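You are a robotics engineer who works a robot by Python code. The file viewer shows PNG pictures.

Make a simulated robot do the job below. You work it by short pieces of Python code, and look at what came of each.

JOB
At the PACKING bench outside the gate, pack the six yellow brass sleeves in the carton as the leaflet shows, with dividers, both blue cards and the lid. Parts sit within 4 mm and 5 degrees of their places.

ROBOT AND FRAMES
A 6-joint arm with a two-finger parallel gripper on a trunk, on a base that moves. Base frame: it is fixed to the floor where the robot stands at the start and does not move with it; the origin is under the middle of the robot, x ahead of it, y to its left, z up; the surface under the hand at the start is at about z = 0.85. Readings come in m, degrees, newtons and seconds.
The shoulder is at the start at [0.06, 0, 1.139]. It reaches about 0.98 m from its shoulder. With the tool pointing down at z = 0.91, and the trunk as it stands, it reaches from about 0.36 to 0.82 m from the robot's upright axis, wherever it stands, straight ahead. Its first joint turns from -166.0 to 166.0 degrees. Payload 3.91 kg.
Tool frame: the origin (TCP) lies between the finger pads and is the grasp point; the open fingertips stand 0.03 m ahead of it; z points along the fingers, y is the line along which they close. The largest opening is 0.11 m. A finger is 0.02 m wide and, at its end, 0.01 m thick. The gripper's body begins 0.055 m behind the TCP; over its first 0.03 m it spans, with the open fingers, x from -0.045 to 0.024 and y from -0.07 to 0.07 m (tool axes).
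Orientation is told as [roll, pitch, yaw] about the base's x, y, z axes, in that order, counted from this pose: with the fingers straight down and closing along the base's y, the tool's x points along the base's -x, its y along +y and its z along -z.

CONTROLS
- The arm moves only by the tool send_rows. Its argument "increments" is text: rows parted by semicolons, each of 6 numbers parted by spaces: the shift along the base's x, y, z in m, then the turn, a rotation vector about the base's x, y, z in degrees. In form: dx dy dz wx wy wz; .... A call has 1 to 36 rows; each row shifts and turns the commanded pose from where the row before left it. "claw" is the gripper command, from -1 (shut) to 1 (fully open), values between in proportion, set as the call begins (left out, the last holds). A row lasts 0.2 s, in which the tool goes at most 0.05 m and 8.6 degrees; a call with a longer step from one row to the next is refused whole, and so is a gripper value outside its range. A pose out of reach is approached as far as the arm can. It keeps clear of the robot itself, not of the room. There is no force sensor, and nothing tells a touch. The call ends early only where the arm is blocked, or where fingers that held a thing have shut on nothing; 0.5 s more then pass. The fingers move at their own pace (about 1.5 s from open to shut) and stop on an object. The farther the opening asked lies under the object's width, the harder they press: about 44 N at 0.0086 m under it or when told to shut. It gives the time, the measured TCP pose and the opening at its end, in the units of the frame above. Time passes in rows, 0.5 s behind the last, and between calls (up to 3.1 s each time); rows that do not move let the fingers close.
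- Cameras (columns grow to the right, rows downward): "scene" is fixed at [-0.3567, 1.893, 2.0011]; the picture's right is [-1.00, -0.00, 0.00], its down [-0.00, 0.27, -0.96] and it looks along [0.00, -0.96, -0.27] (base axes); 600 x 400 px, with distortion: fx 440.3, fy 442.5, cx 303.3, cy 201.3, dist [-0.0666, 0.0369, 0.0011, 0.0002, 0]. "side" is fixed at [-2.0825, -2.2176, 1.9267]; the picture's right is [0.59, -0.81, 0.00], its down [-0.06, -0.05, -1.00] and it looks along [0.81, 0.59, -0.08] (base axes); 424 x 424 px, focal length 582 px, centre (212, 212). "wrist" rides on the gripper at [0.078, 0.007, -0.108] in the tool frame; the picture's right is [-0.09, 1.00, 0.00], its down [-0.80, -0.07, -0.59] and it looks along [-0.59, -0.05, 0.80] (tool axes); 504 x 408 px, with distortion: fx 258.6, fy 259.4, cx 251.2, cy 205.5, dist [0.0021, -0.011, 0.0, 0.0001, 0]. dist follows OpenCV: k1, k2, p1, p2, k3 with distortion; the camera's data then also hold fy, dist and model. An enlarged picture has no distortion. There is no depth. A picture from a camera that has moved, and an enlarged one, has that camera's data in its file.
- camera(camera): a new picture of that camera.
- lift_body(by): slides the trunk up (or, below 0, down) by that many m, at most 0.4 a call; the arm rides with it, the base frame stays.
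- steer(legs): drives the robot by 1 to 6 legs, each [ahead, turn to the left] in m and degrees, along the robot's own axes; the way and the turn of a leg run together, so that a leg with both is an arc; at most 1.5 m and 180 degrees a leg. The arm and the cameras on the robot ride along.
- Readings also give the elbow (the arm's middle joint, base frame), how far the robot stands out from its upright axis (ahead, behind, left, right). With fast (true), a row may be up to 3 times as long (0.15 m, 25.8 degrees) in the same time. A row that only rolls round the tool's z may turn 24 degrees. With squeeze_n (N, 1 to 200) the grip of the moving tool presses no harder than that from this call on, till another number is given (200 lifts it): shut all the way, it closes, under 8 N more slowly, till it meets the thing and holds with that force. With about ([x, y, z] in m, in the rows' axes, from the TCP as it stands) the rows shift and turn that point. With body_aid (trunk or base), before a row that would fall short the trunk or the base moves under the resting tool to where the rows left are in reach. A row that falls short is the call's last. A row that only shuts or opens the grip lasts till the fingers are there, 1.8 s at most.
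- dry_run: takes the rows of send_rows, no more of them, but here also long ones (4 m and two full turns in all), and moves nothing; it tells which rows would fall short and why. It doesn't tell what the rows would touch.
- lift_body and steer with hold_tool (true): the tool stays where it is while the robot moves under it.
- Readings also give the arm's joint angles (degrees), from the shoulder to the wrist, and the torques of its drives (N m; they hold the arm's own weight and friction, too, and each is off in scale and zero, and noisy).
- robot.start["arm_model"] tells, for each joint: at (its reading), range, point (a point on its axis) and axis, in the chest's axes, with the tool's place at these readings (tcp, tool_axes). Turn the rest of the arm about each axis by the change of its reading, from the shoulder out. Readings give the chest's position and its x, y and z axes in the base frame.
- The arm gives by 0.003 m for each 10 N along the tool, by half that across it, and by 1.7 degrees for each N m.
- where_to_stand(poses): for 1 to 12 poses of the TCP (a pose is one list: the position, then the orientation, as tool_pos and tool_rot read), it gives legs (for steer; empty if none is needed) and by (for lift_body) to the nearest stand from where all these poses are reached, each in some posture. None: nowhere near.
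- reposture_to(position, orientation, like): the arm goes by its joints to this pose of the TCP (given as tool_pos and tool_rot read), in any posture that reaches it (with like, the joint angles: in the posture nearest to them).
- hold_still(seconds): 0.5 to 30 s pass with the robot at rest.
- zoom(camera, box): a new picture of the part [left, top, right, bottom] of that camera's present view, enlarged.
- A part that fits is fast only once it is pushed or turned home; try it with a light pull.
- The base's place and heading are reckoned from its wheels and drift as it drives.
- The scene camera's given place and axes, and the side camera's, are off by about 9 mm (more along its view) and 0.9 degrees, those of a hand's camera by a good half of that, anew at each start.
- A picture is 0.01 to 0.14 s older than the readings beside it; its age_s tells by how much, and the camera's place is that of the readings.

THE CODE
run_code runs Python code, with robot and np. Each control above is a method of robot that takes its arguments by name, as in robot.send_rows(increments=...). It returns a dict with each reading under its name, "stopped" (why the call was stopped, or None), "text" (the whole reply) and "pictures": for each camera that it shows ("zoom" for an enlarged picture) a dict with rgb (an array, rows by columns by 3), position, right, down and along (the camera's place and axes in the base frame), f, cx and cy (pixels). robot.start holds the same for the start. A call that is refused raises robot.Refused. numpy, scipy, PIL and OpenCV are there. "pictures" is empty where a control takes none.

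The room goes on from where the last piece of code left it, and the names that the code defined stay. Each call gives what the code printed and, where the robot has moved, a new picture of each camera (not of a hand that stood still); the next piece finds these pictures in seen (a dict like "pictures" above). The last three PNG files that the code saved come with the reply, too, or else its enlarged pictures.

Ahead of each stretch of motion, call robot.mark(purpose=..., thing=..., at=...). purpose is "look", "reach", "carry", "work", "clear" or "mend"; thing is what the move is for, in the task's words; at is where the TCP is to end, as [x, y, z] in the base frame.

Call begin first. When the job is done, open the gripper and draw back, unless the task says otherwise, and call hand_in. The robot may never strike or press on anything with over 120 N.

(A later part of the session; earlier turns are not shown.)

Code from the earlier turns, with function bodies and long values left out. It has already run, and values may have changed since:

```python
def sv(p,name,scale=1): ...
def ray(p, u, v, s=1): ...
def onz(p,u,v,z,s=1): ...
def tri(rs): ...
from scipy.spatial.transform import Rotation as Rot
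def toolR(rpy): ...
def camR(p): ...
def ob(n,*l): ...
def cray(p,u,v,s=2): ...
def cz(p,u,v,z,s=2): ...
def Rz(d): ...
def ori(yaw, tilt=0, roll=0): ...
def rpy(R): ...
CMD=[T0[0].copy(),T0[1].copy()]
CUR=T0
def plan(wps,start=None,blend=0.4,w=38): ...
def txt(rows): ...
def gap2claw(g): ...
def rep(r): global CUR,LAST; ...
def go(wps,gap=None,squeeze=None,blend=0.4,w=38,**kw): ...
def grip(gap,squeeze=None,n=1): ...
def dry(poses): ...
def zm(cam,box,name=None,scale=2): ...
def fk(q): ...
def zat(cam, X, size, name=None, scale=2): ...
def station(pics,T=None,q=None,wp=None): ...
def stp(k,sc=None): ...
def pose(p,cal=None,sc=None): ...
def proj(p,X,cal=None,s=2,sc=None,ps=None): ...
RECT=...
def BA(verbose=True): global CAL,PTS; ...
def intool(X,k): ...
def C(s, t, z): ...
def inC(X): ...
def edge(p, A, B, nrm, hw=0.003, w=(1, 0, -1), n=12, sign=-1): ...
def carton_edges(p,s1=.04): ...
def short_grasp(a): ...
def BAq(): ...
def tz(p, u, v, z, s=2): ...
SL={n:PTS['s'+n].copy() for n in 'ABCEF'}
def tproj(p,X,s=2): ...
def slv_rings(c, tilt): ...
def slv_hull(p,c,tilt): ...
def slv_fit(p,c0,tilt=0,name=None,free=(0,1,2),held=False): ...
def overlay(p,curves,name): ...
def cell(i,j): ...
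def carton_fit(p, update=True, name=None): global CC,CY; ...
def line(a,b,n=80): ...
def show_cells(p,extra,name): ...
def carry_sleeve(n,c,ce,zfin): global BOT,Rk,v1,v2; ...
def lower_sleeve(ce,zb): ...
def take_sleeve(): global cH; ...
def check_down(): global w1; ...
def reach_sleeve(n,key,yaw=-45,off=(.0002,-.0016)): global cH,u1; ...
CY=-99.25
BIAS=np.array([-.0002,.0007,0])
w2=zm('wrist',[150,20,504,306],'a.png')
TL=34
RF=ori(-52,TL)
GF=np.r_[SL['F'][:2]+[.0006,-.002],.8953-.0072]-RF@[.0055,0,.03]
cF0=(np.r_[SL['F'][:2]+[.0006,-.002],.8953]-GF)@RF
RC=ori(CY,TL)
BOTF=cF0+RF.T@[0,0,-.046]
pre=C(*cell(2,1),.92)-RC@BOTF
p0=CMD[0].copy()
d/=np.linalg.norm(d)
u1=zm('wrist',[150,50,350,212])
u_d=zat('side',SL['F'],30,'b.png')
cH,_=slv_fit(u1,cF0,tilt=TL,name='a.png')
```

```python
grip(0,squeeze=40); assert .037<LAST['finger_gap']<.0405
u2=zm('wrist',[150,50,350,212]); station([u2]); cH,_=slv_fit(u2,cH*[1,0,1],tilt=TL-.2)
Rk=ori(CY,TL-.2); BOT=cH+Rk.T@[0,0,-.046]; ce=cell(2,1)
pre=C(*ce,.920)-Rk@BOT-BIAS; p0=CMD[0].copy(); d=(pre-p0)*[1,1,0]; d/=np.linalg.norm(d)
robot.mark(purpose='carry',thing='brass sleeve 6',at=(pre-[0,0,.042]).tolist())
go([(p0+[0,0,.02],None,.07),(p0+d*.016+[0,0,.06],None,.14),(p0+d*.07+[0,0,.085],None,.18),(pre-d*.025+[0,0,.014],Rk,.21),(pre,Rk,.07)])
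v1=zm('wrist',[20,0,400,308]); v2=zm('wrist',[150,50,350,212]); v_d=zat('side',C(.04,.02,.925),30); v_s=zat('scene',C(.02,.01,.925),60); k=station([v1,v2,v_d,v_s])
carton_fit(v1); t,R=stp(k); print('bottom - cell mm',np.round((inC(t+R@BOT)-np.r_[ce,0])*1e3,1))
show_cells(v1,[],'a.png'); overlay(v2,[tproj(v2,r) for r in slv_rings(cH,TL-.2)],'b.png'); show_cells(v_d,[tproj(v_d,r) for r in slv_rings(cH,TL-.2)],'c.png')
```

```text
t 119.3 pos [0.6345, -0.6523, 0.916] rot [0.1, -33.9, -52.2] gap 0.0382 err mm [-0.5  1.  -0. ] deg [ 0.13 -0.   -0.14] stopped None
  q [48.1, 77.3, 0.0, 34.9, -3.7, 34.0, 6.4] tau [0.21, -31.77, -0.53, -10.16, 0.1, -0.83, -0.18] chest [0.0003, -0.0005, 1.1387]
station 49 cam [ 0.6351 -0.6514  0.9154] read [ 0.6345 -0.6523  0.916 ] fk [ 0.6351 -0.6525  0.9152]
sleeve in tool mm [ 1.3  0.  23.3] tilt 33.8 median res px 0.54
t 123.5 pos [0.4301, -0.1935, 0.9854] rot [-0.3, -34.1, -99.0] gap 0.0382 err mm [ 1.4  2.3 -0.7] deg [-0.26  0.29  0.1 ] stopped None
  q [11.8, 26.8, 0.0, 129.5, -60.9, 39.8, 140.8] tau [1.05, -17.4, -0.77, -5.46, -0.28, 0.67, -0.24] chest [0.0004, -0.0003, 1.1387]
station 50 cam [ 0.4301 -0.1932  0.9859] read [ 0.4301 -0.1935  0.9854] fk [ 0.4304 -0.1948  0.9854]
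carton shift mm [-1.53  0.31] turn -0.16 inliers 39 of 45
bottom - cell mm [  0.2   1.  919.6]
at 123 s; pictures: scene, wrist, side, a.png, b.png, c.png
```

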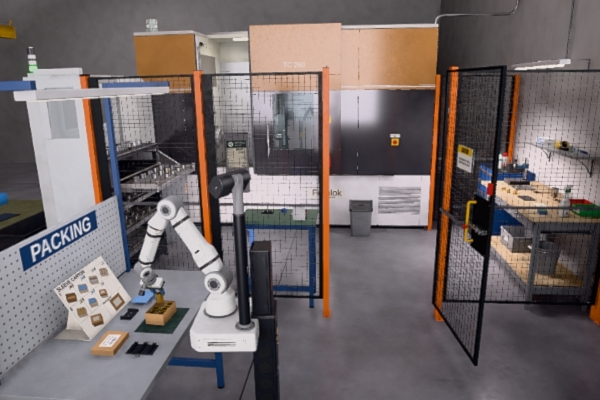

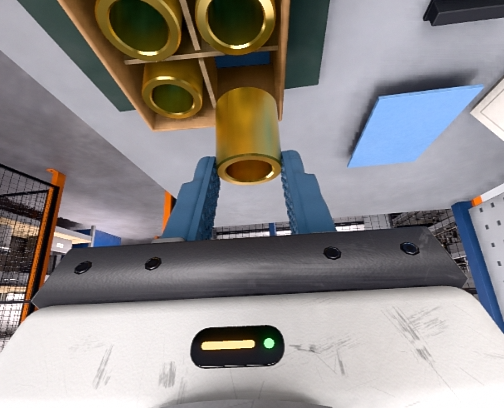

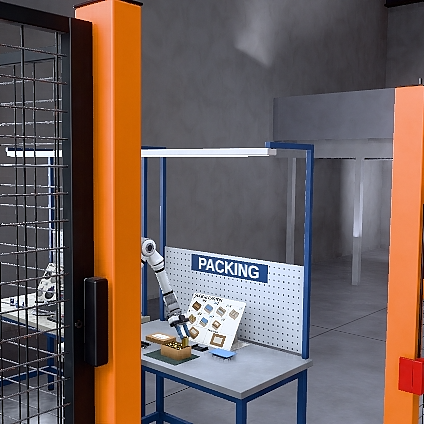

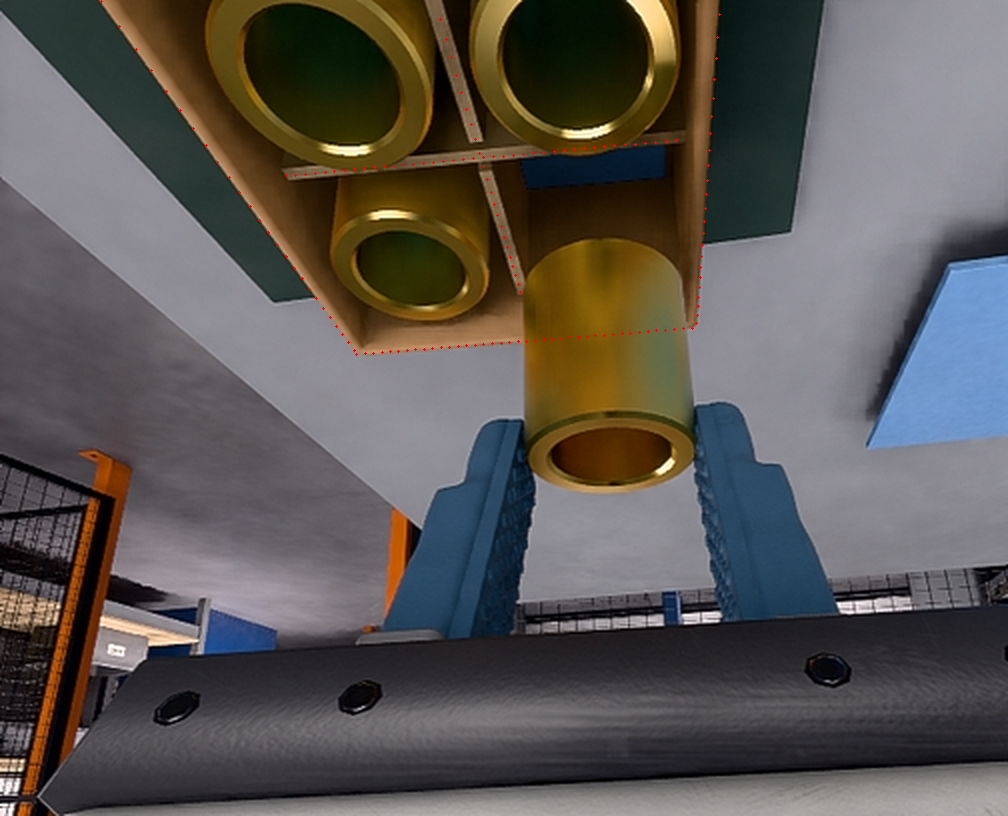

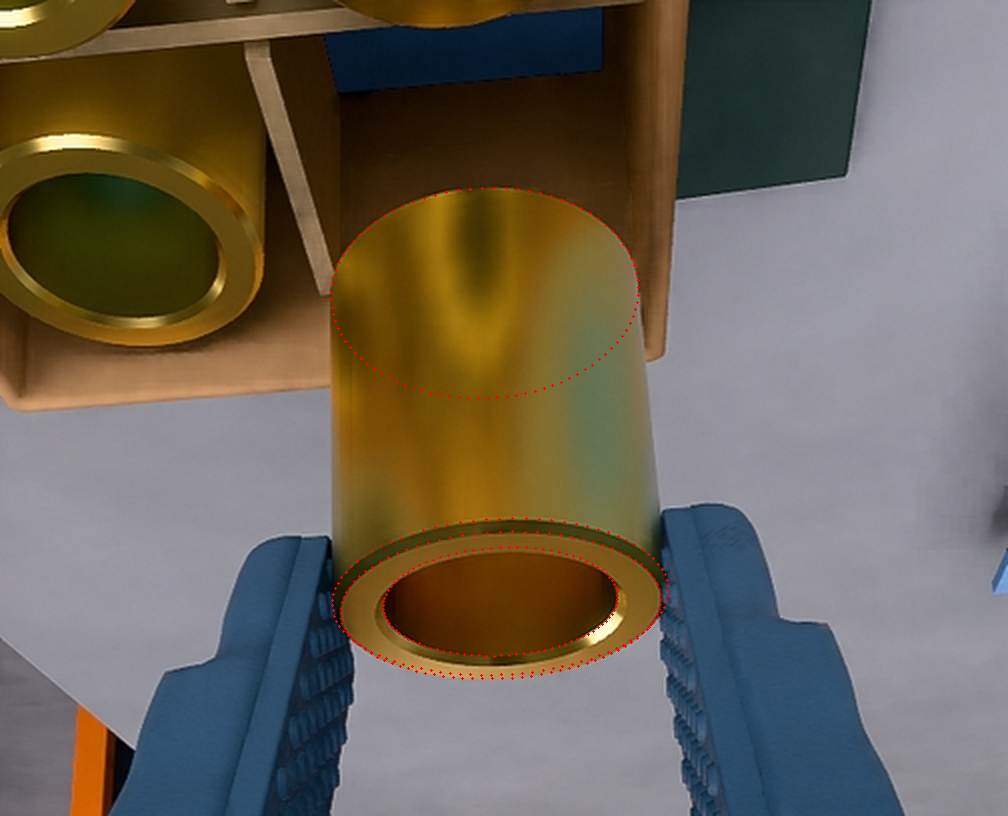

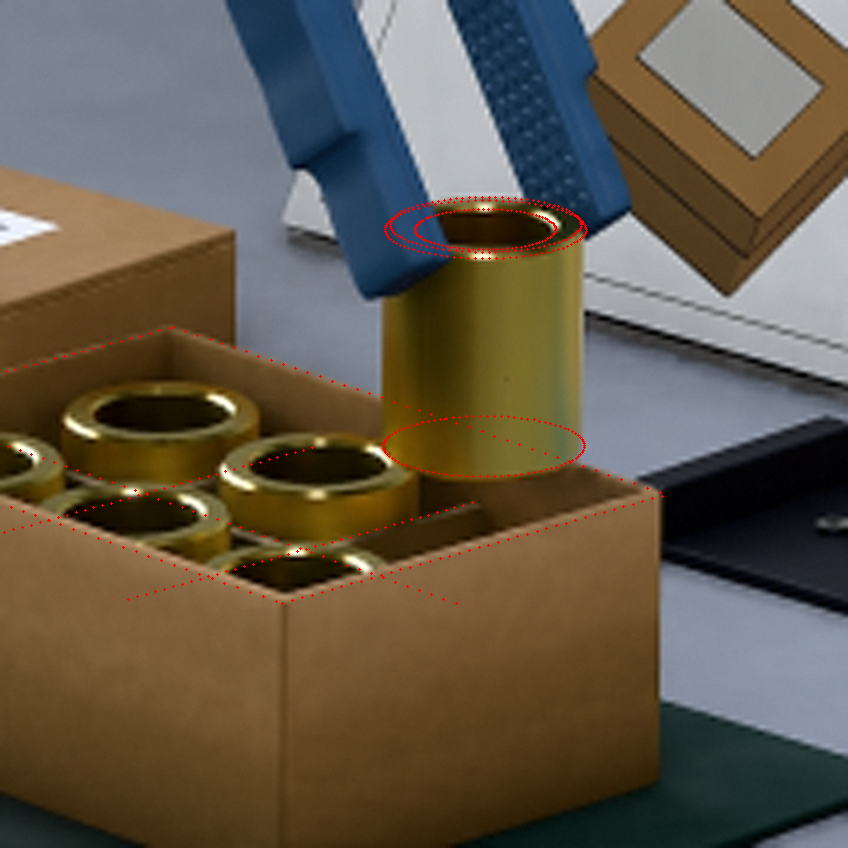

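```python
t,R=stp(v1['st']); hc=(R@[.0098,0,.03])[2]-(R@BOT)[2]
lower_sleeve(ce,.9139-hc)
w1=zm('wrist',[40,0,460,340]); k=station([w1]); t,R=stp(k); print(inC(t+R@BOT))
assert (CUR[0]-CMD[0])[2]<.0022 and not LAST['stopped']
robot.mark(purpose='clear',thing='brass sleeve 6',at=(CMD[0]+[0,0,.03]).tolist())
grip(.056)
e2=Rz(-95.4)[:,0]
G2=(PTS['c2_np']+PTS['c2_fp'])/2+e2*.0125; G2[2]=.8935; G2[:2]-=[.0004,.0007]; print(G2)
robot.mark(purpose='reach',thing='second blue card',at=G2.tolist())
go([(CMD[0]+[0,0,.018],None,.09),(CMD[0]+[.025,-.015,.034],ori(-98.5,28),.14),(G2+[-.012,.008,.06],ori(-95.4,2),.18),(G2+[0,0,.03],ori(-95.45),.1),(G2,None,.06)],gap=.104)
x1=zm('wrist',[110,50,400,285],'a.png'); x_s=zat('scene',C(0,0,.90),50,'b.png'); x_d=zat('side',C(0,0,.90),36,'c.png'); station([x1,x_s,x_d])
```

```text
t 125.1 pos [0.427, -0.1933, 0.9438] rot [-0.3, -33.9, -99.1] gap 0.0382 err mm [-0.8  2.2 -0.9] deg [-0.06  0.26  0.  ] stopped None
  q [11.8, 32.7, 0.0, 129.7, -67.7, 37.2, 149.7] tau [0.67, -18.44, -0.72, -4.69, -0.21, 0.87, -0.24] chest [0.0004, -0.0003, 1.1387]
station 51 cam [ 0.4278 -0.1932  0.9445] read [ 0.427  -0.1933  0.9438] fk [ 0.4285 -0.1944  0.944 ]
[0.0489 0.0231 0.878 ]
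t 126.0 pos [0.4279, -0.1943, 0.9441] rot [0.3, -34.0, -99.5] gap 0.0561 err mm [ 0.1  1.2 -0.6] deg [-0.24 -0.21 -0.06] stopped None
  q [11.9, 32.6, 0.0, 130.0, -68.5, 36.8, 150.6] tau [0.59, -17.98, -0.61, -3.83, -0.27, 0.41, -0.15] chest [-0.0001, -0.0003, 1.1387]
[ 0.5802 -0.3053  0.8935]
t 128.9 pos [0.5802, -0.3041, 0.892] rot [0.0, -0.1, -95.4] gap 0.1036 err mm [ 0.   1.2 -1.5] deg [-0.1   0.01  0.05] stopped None
  q [30.3, 51.6, 0.0, 88.7, -0.1, 39.8, 65.2] tau [0.04, -25.36, -0.8, -6.59, 0.01, -0.17, -0.16] chest [0.0003, -0.0004, 1.1387]
station 52 cam [ 0.58   -0.3044  0.8923] read [ 0.5802 -0.3041  0.892 ] fk [ 0.5797 -0.3043  0.8923]
at 129 s; pictures: scene, wrist, side, a.png, b.png, c.png
```

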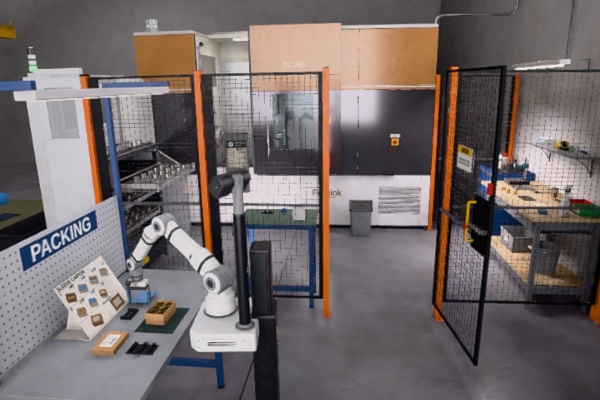

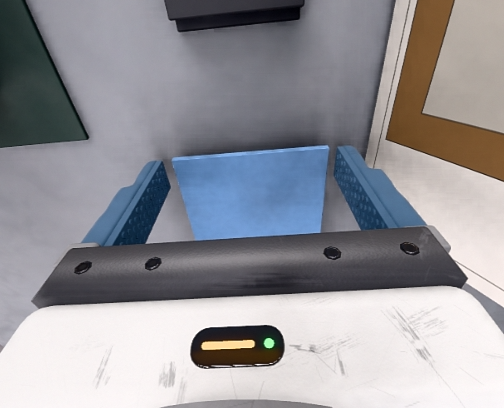

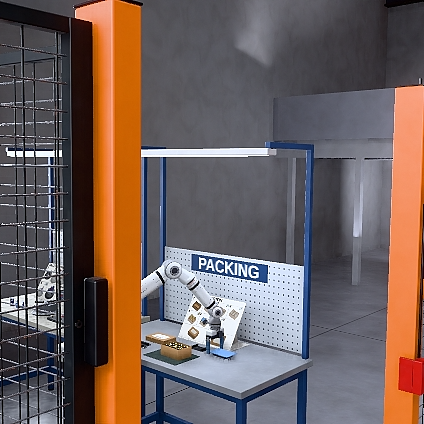

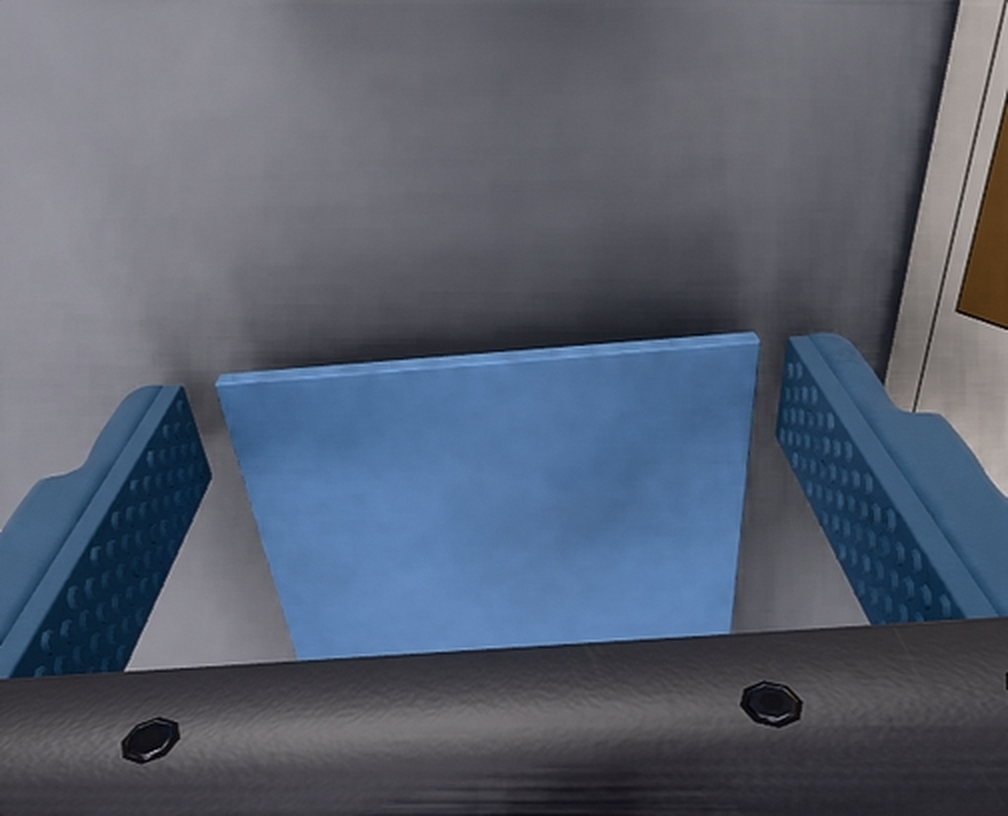

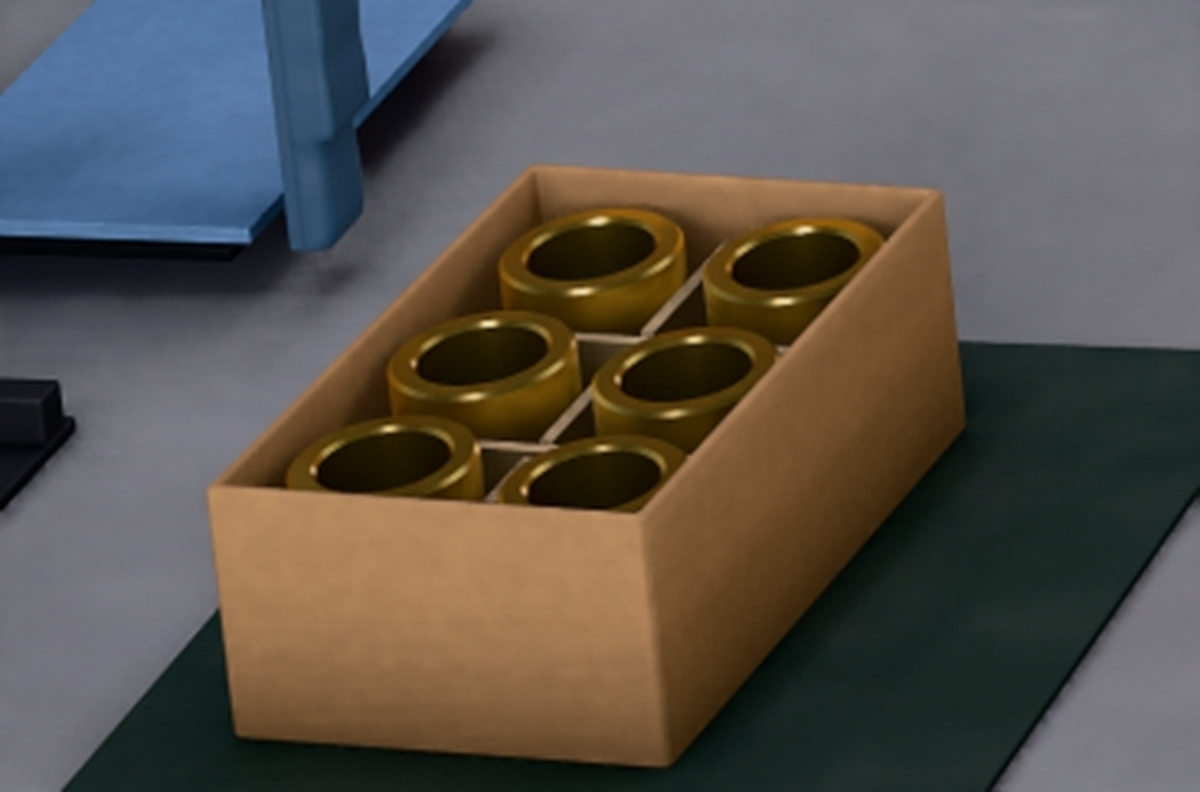

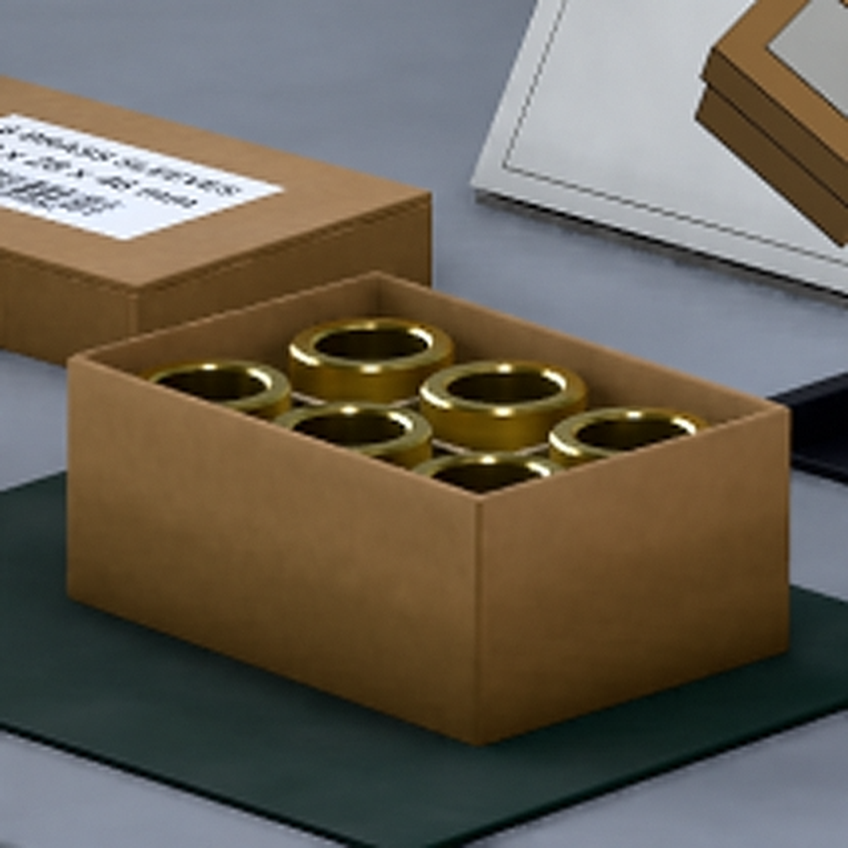

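```python
cs=[tri([cray(x_s,*a),cray(x_d,*b)])[0] for a,b in[((208,487),(376,270)),((531,164),(789,406)),((943,192),(479,497)),((640,514),(69,357))]]
CC=np.r_[np.mean(cs,0)[:2],0]; e=cs[1]-cs[0]+cs[2]-cs[3]; print(CC,np.degrees(np.arctan2(e[1],e[0]))); CY=-99.25
for a,b in[((591,250),(632,434)),((482,355),(503,387)),((384,462),(371,343)),((795,262),(489,476)),((684,372),(350,428)),((594,483),(208,386))]:
    X,er=tri([cray(x_s,*a),cray(x_d,*b)]); print(np.round(inC(X)*1e3,1),er)
grip(0,squeeze=20); assert .088<LAST['finger_gap']<.0915
a,b=tz(x1,216,387,.0228),tz(x1,760,344,.0228); print(a,b,np.linalg.norm(a-b))
xe=(a[0]+b[0])/2; LOW=np.array([xe-.1395,0,.0268])
Rk=ori(CY,-5)
pre=C(.0695,0,.921)-Rk@LOW-[.0002,.0006,-.0007]; p0=CMD[0].copy(); d=(pre-p0)*[1,1,0]; d/=np.linalg.norm(d)
robot.mark(purpose='carry',thing='second blue card',at=(pre-[0,0,.014]).tolist())
go([(p0+[0,0,.025],None,.1),(p0+d*.03+[0,0,.075],None,.15),(pre-d*.025+[0,0,.012],Rk,.18),(pre,Rk,.07)])
y1=zm('wrist',[100,50,400,293],'a.png'); y_s=zat('scene',C(0,0,.92),56,'b.png'); y_d=zat('side',C(0,0,.92),38,'c.png'); k=station([y1,y_s,y_d])
carton_fit(y1,update=False); t,R=stp(k)
for q in([LOW[0],0,.0268],[xe,0,.0268]): print(np.round(inC(t+R@q)*1e3,1))
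```

```text
[ 0.4111 -0.1543  0.    ] -98.64386079531897
[ 48.   23.4 906. ] [0.0004, 0.0004]
[ -0.3  24.8 905.8] [0.0003, 0.0003]
[-47.5  23.3 905.9] [0.0, 0.0]
[ 50.  -24.3 906. ] [0.0003, 0.0003]
[ -1.1 -23.3 905.7] [0.0002, 0.0002]
[-49.6 -26.6 905.5] [0.0003, 0.0003]
t 130.4 pos [0.5798, -0.3039, 0.8917] rot [-0.1, -0.1, -95.4] gap 0.0898 err mm [-0.4  1.4 -1.8] deg [-0.09  0.11  0.05] stopped None
  q [30.3, 51.6, 0.0, 88.7, -0.2, 39.8, 65.2] tau [0.72, -25.83, -0.69, -6.59, 0.11, -0.19, -0.21] chest [0.0002, -0.0003, 1.1387]
[ 0.0125 -0.0443  0.0228] [0.0125 0.0461 0.0228] 0.09042740864291346
t 133.3 pos [0.4189, -0.1003, 0.9578] rot [0.3, 4.9, -99.3] gap 0.0898 err mm [-0.8  0.7 -1.7] deg [-0.15 -0.28 -0.08] stopped None
  q [18.4, 23.9, 0.0, 133.3, 12.2, 23.8, 69.7] tau [0.41, -15.44, -0.84, -4.58, 0.15, -0.13, -0.25] chest [0.0002, -0.0002, 1.1387]
station 53 cam [ 0.4197 -0.0994  0.9603] read [ 0.4189 -0.1003  0.9578] fk [ 0.4194 -0.1015  0.9586]
carton shift mm [0.17 1.32] turn 0.54 inliers 30 of 74
[ 69.7  -0.5 921.3]
[-69.3  -0.4 933.3]
at 133 s; pictures: scene, wrist, side, a.png, b.png, c.png
```

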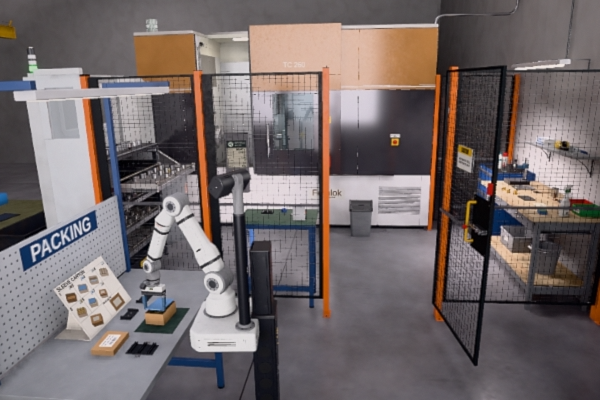

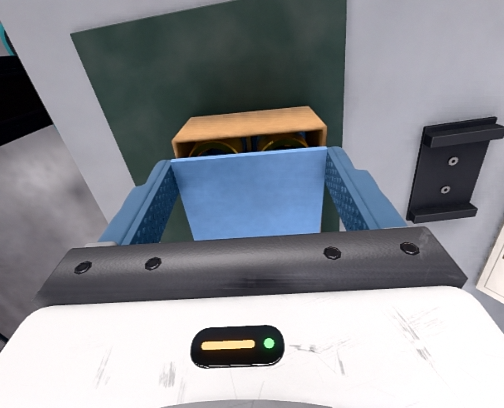

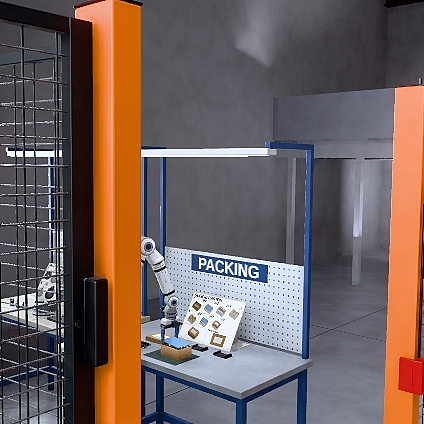

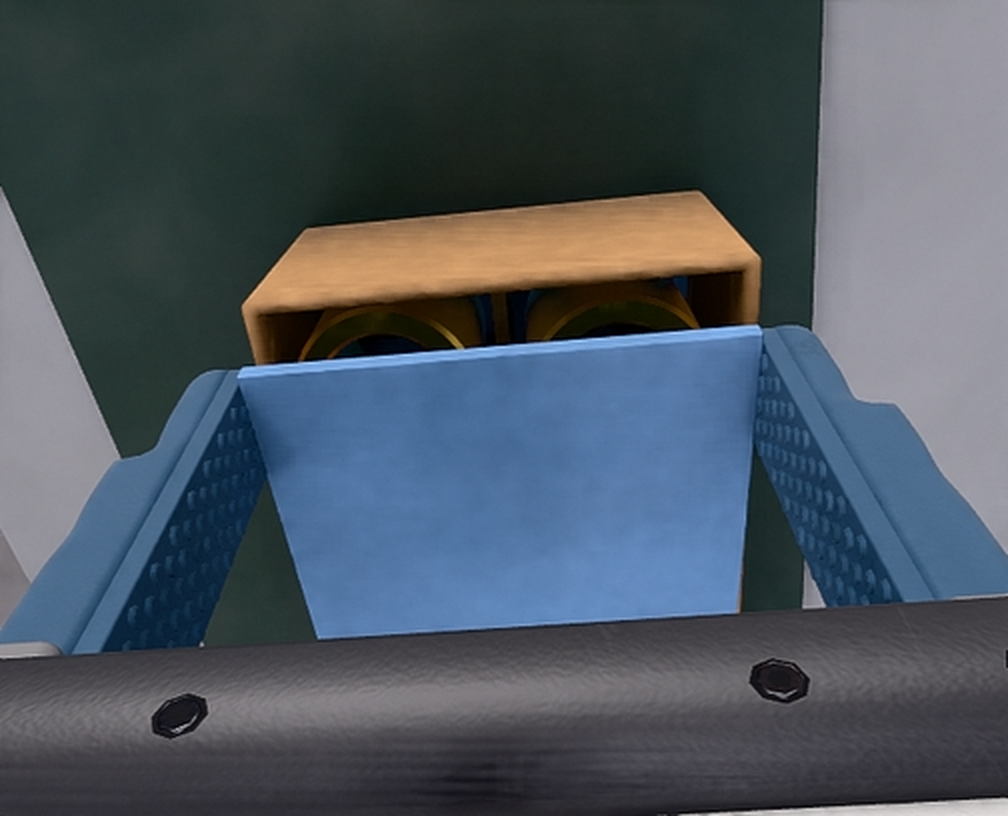

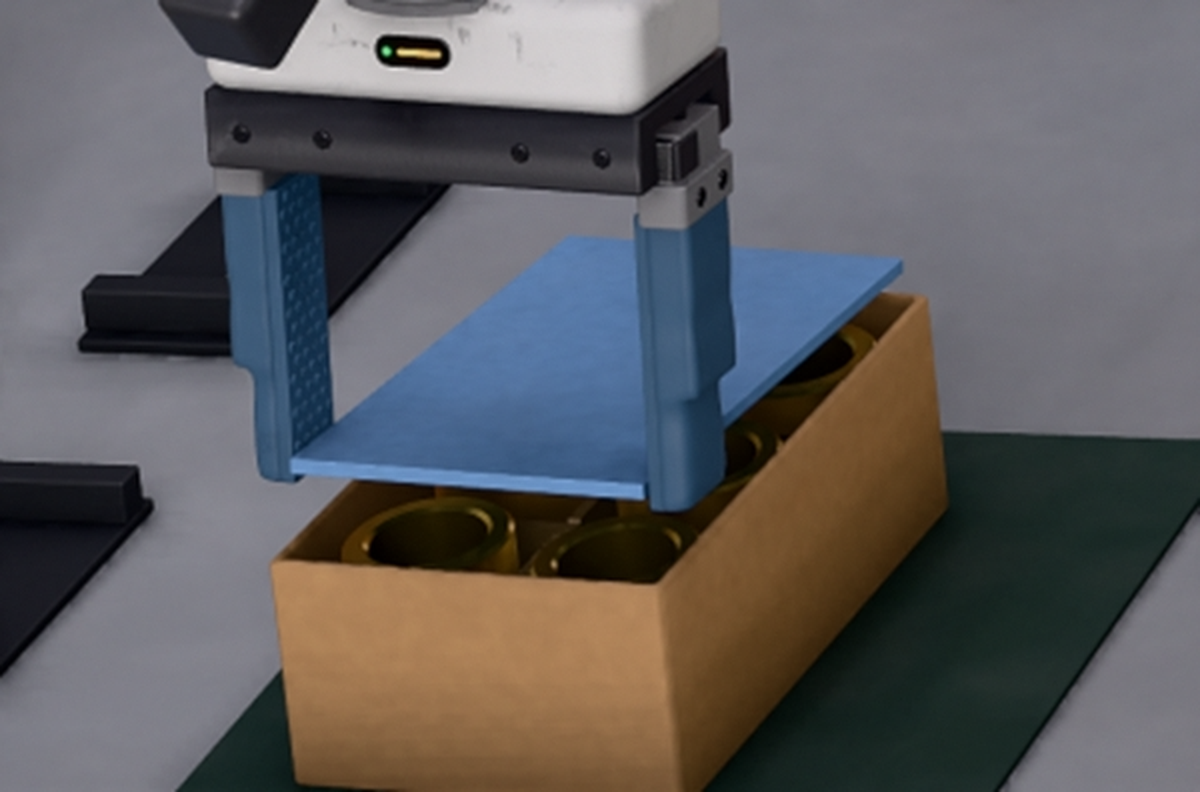

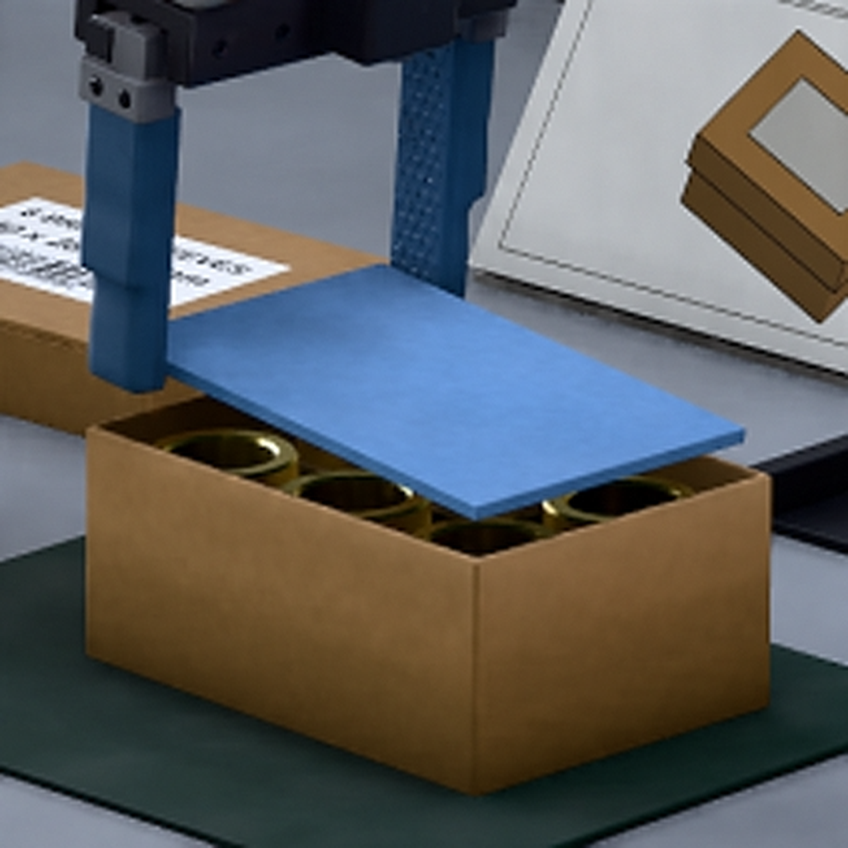

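```python
for n,a,b in[('card fm',(567,236),(745,428)),('card nm',(903,260),(475,505)),('card fp',(291,458),(385,264)),('rim nm',(927,296),(476,561)),('rim np',(660,586),(86,429))]:
    X,er=tri([cray(y_s,*a),cray(y_d,*b)]); print(n,np.round(inC(X)*1e3,1),er)
print('rim fm',inC(cz(y_d,771,473,.9124)),'rim fp',inC(cz(y_s,272,561,.9124)))
for u,v,z in[(245,322,.9115),(253,360,.9115),(761,275,.9115),(759,320,.9115),(741,605,.9115),(310,228,.853),(690,192,.853),(270,313,.9118),(735,271,.9118)]: print(np.round(inC(cz(y1,u,v,z))*1e3,1))
print(tz(y1,238,380,.0228),tz(y1,764,336,.0228),tz(y1,318,637,.0228),tz(y1,736,612,.0228))
```

```text
card fm [ 70.   45.3 924.9] [0.0002, 0.0002]
card nm [ 70.3 -45.7 924.5] [0.0001, 0.0001]
card fp [-67.8  44.6 936.7] [0.0001, 0.0001]
rim nm [ 74.7 -49.  912.3] [0.0001, 0.0001]
rim np [-73.2 -50.9 912.4] [0.0006, 0.0006]
rim fm [0.0728 0.0516 0.9124] rim fp [-0.074   0.049   0.9124]
[-70.1 -50.8 911.5]
[-62.1 -51.2 911.5]
[-70.8  50.6 911.5]
[-61.9  50.9 911.5]
[  9.3  51.4 911.5]
[-74.3 -48.5 853. ]
[-74.9  47.2 853. ]
[-71.5 -45.4 911.8]
[-72.1  45.5 911.8]
[ 0.0115 -0.0454  0.0228] [0.012  0.0455 0.0228] [-0.0512 -0.045   0.0228] [-0.0515  0.0454  0.0228]
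at 133 s; pictures: none, as the robot has not moved
```

```python
sh=Rz(CY)@np.array([-.0003,.0004,0]); p0=CMD[0].copy(); CY=-98.95
go([(p0+sh-[0,0,.005],ori(CY,-5),.025),(p0+sh-[0,0,.014],None,.025)])
z1_=zm('wrist',[100,50,400,293]); z_s=zat('scene',C(0,0,.91),50,'a.png'); z_d=zat('side',C(0,0,.91),36,'b.png'); k=station([z1_,z_s,z_d]); sv(z1_,'c.png',2)
t,R=stp(k)
for q in([LOW[0],0,.0268],[xe,0,.0268]): print(np.round(inC(t+R@q)*1e3,1))
```

```text
t 134.5 pos [0.4189, -0.0983, 0.9451] rot [0.1, 5.1, -98.7] gap 0.0898 err mm [-1.3  2.4 -0.4] deg [ 0.08 -0.11  0.24] stopped None
  q [18.2, 25.9, 0.0, 133.3, 13.2, 22.0, 68.2] tau [0.95, -15.95, -0.62, -4.75, 0.1, -0.14, -0.22] chest [0.0001, -0.0003, 1.1387]
station 54 cam [ 0.4211 -0.0974  0.9451] read [ 0.4189 -0.0983  0.9451] fk [ 0.4199 -0.1002  0.9455]
[ 67.8   0.7 907.5]
[-71.2   0.  919.6]
at 135 s; pictures: scene, wrist, side, a.png, b.png, c.png
```

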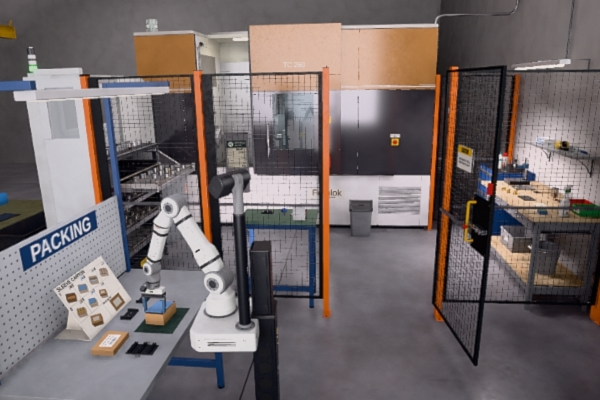

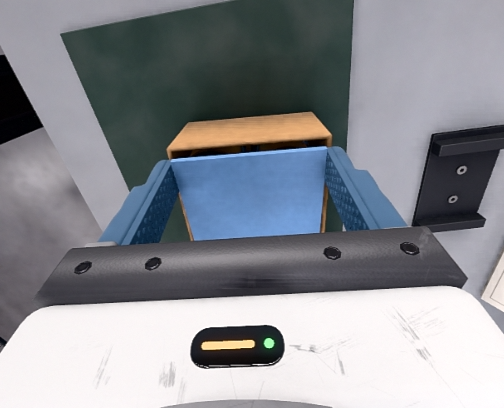

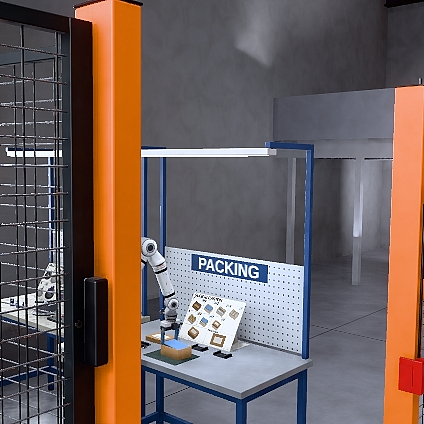

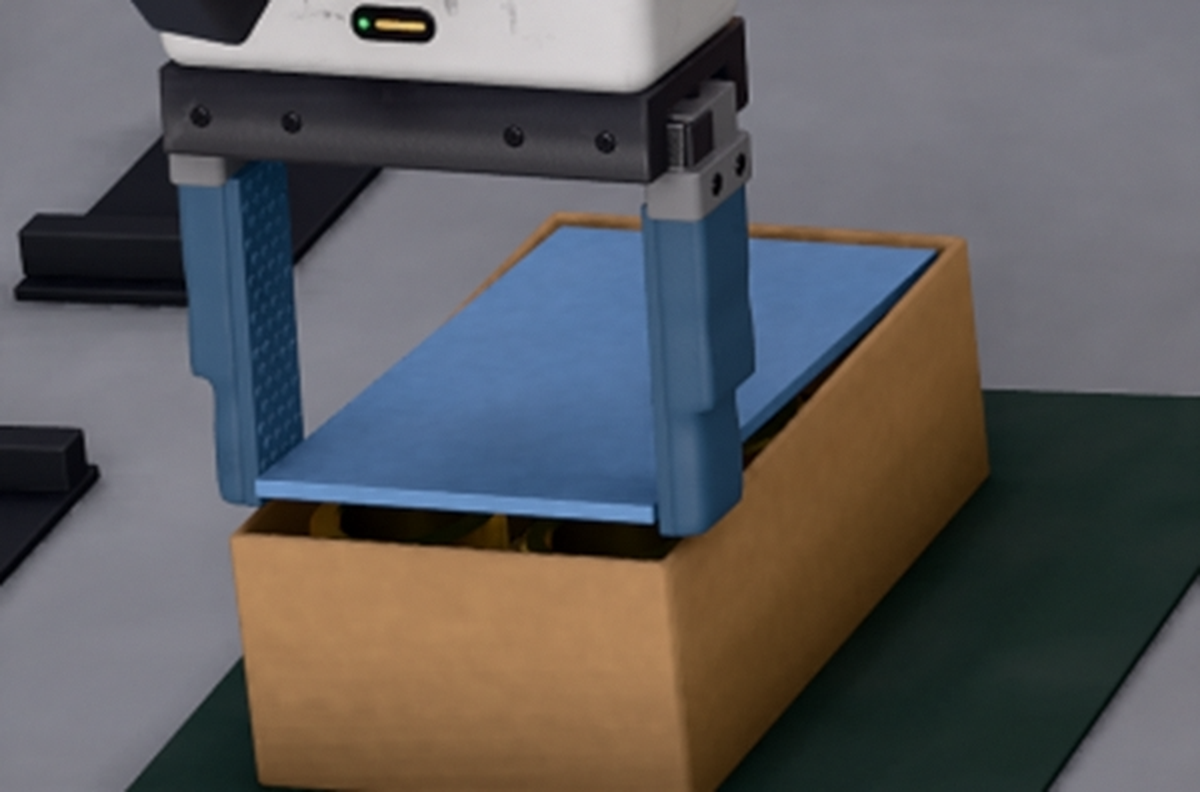

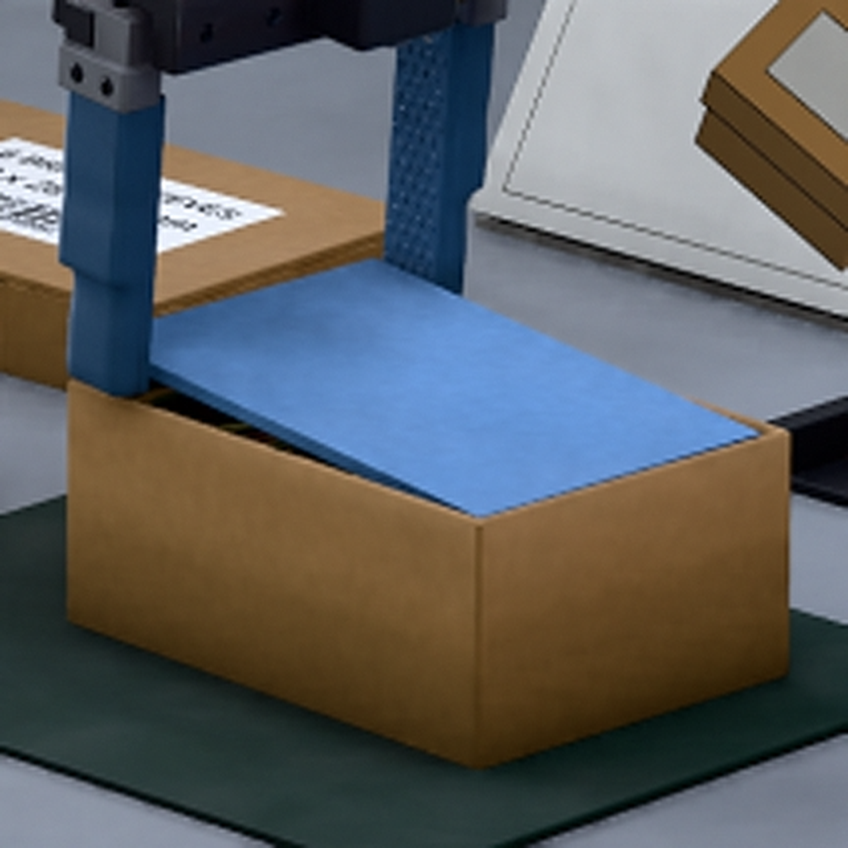

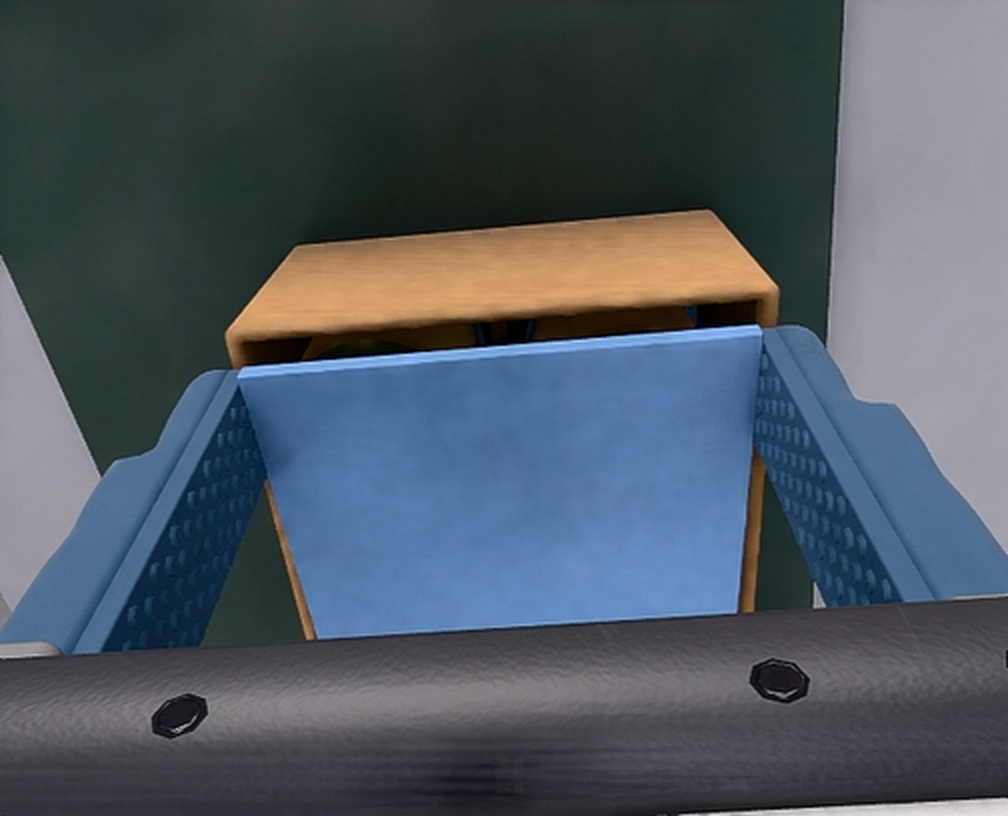

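```python
for u,v,z in[(310,244,.853),(700,210,.853),(262,340,.9118),(745,298,.9118),(228,345,.9115),(779,305,.9115),(304,632,.9115),(755,605,.9115)]: print(np.round(inC(cz(z1_,u,v,z))*1e3,1))
t,R=stp(54); print('card near end',inC(t+R@[.012,0,.0268]))
for n,a,b in[('card fm',(561,225),(759,434)),('card nm',(938,251),(478,515)),('card fp',(256,481),(378,257)),('rim nm',(965,239),(479,521))]:
    X,er=tri([cray(z_s,*a),cray(z_d,*b)]); print(n,np.round(inC(X)*1e3,1),er)
```

```text
[-75.2 -45.7 853. ]
[-75.8  47.4 853. ]
[-72.5 -43.3 911.8]
[-73.4  44.8 911.8]
[-71.9 -50.  911.5]
[-71.5  51.  911.5]
[ -3.7 -49.8 911.5]
[ -3.6  51.5 911.5]
card near end [-0.0707  0.      0.9196]
card fm [ 68.6  45.6 911.7] [0.0005, 0.0005]
card nm [ 69.3 -45.2 911.5] [0.0001, 0.0001]
card fp [-69.6  44.9 923.6] [0.0003, 0.0003]
rim nm [ 74.4 -49.4 912.2] [0.0001, 0.0001]
at 135 s; pictures: none, as the robot has not moved
```

```python
robot.mark(purpose='clear',thing='second blue card',at=(CMD[0]+[0,0,.02]).tolist())
grip(.11)
aa=zm('wrist',[100,50,400,293],'c.png'); station([aa])
LC=np.mean([PTS[n] for n in RECT[4]],0); LY=-93.6; LT=LC[2]
def Lf(s,t,z): return np.r_[LC[:2],0]+Rz(LY)@np.array([s,t,z])
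def inL(X): return (np.array(X)-np.r_[LC[:2],0])@Rz(LY)
RL=ori(LY,0,4); TIPA=np.array([0,-.055,.03])
pre=Lf(0,-.0546-.003,LT+.012)-RL@TIPA-[0,.0008,-.0008]
robot.mark(purpose='reach',thing='lid',at=[LC[0],LC[1],LT+.014])
go([(CMD[0]+[0,.003,.015],None,.08),(CMD[0]+[.025,.04,.024],None,.16),(pre+[-.012,-.015,.028],RL,.2),(pre,RL,.09)])
ab=zm('wrist',[90,0,410,259],'a.png'); ab_s=zat('scene',C(0,0,.90),50,'b.png'); k=station([ab,ab_s])
```

```text
t 135.3 pos [0.4192, -0.0985, 0.9449] rot [0.1, 5.1, -98.7] gap 0.1099 err mm [-1.   2.2 -0.6] deg [ 0.08 -0.11  0.24] stopped None
  q [18.2, 26.0, 0.0, 133.3, 13.2, 22.0, 68.2] tau [0.7, -16.18, -0.52, -4.27, 0.07, -0.04, -0.13] chest [0.0001, -0.0003, 1.1387]
station 55 cam [ 0.4214 -0.0975  0.9449] read [ 0.4192 -0.0985  0.9449] fk [ 0.4196 -0.1001  0.9449]
t 137.9 pos [0.569, 0.1025, 0.921] rot [3.9, -0.1, -93.7] gap 0.1099 err mm [-0.1  1.3 -1.9] deg [-0.09  0.11 -0.1 ] stopped None
  q [-11.8, 39.4, 0.0, 109.8, -2.5, 27.1, 107.7] tau [0.58, -21.74, -0.95, -5.48, 0.09, -0.28, -0.22] chest [0.0003, -0.0002, 1.1387]
station 56 cam [0.5692 0.1025 0.9221] read [0.569  0.1025 0.921 ] fk [0.5683 0.1017 0.9211]
at 138 s; pictures: scene, wrist, side, c.png, a.png, b.png
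```

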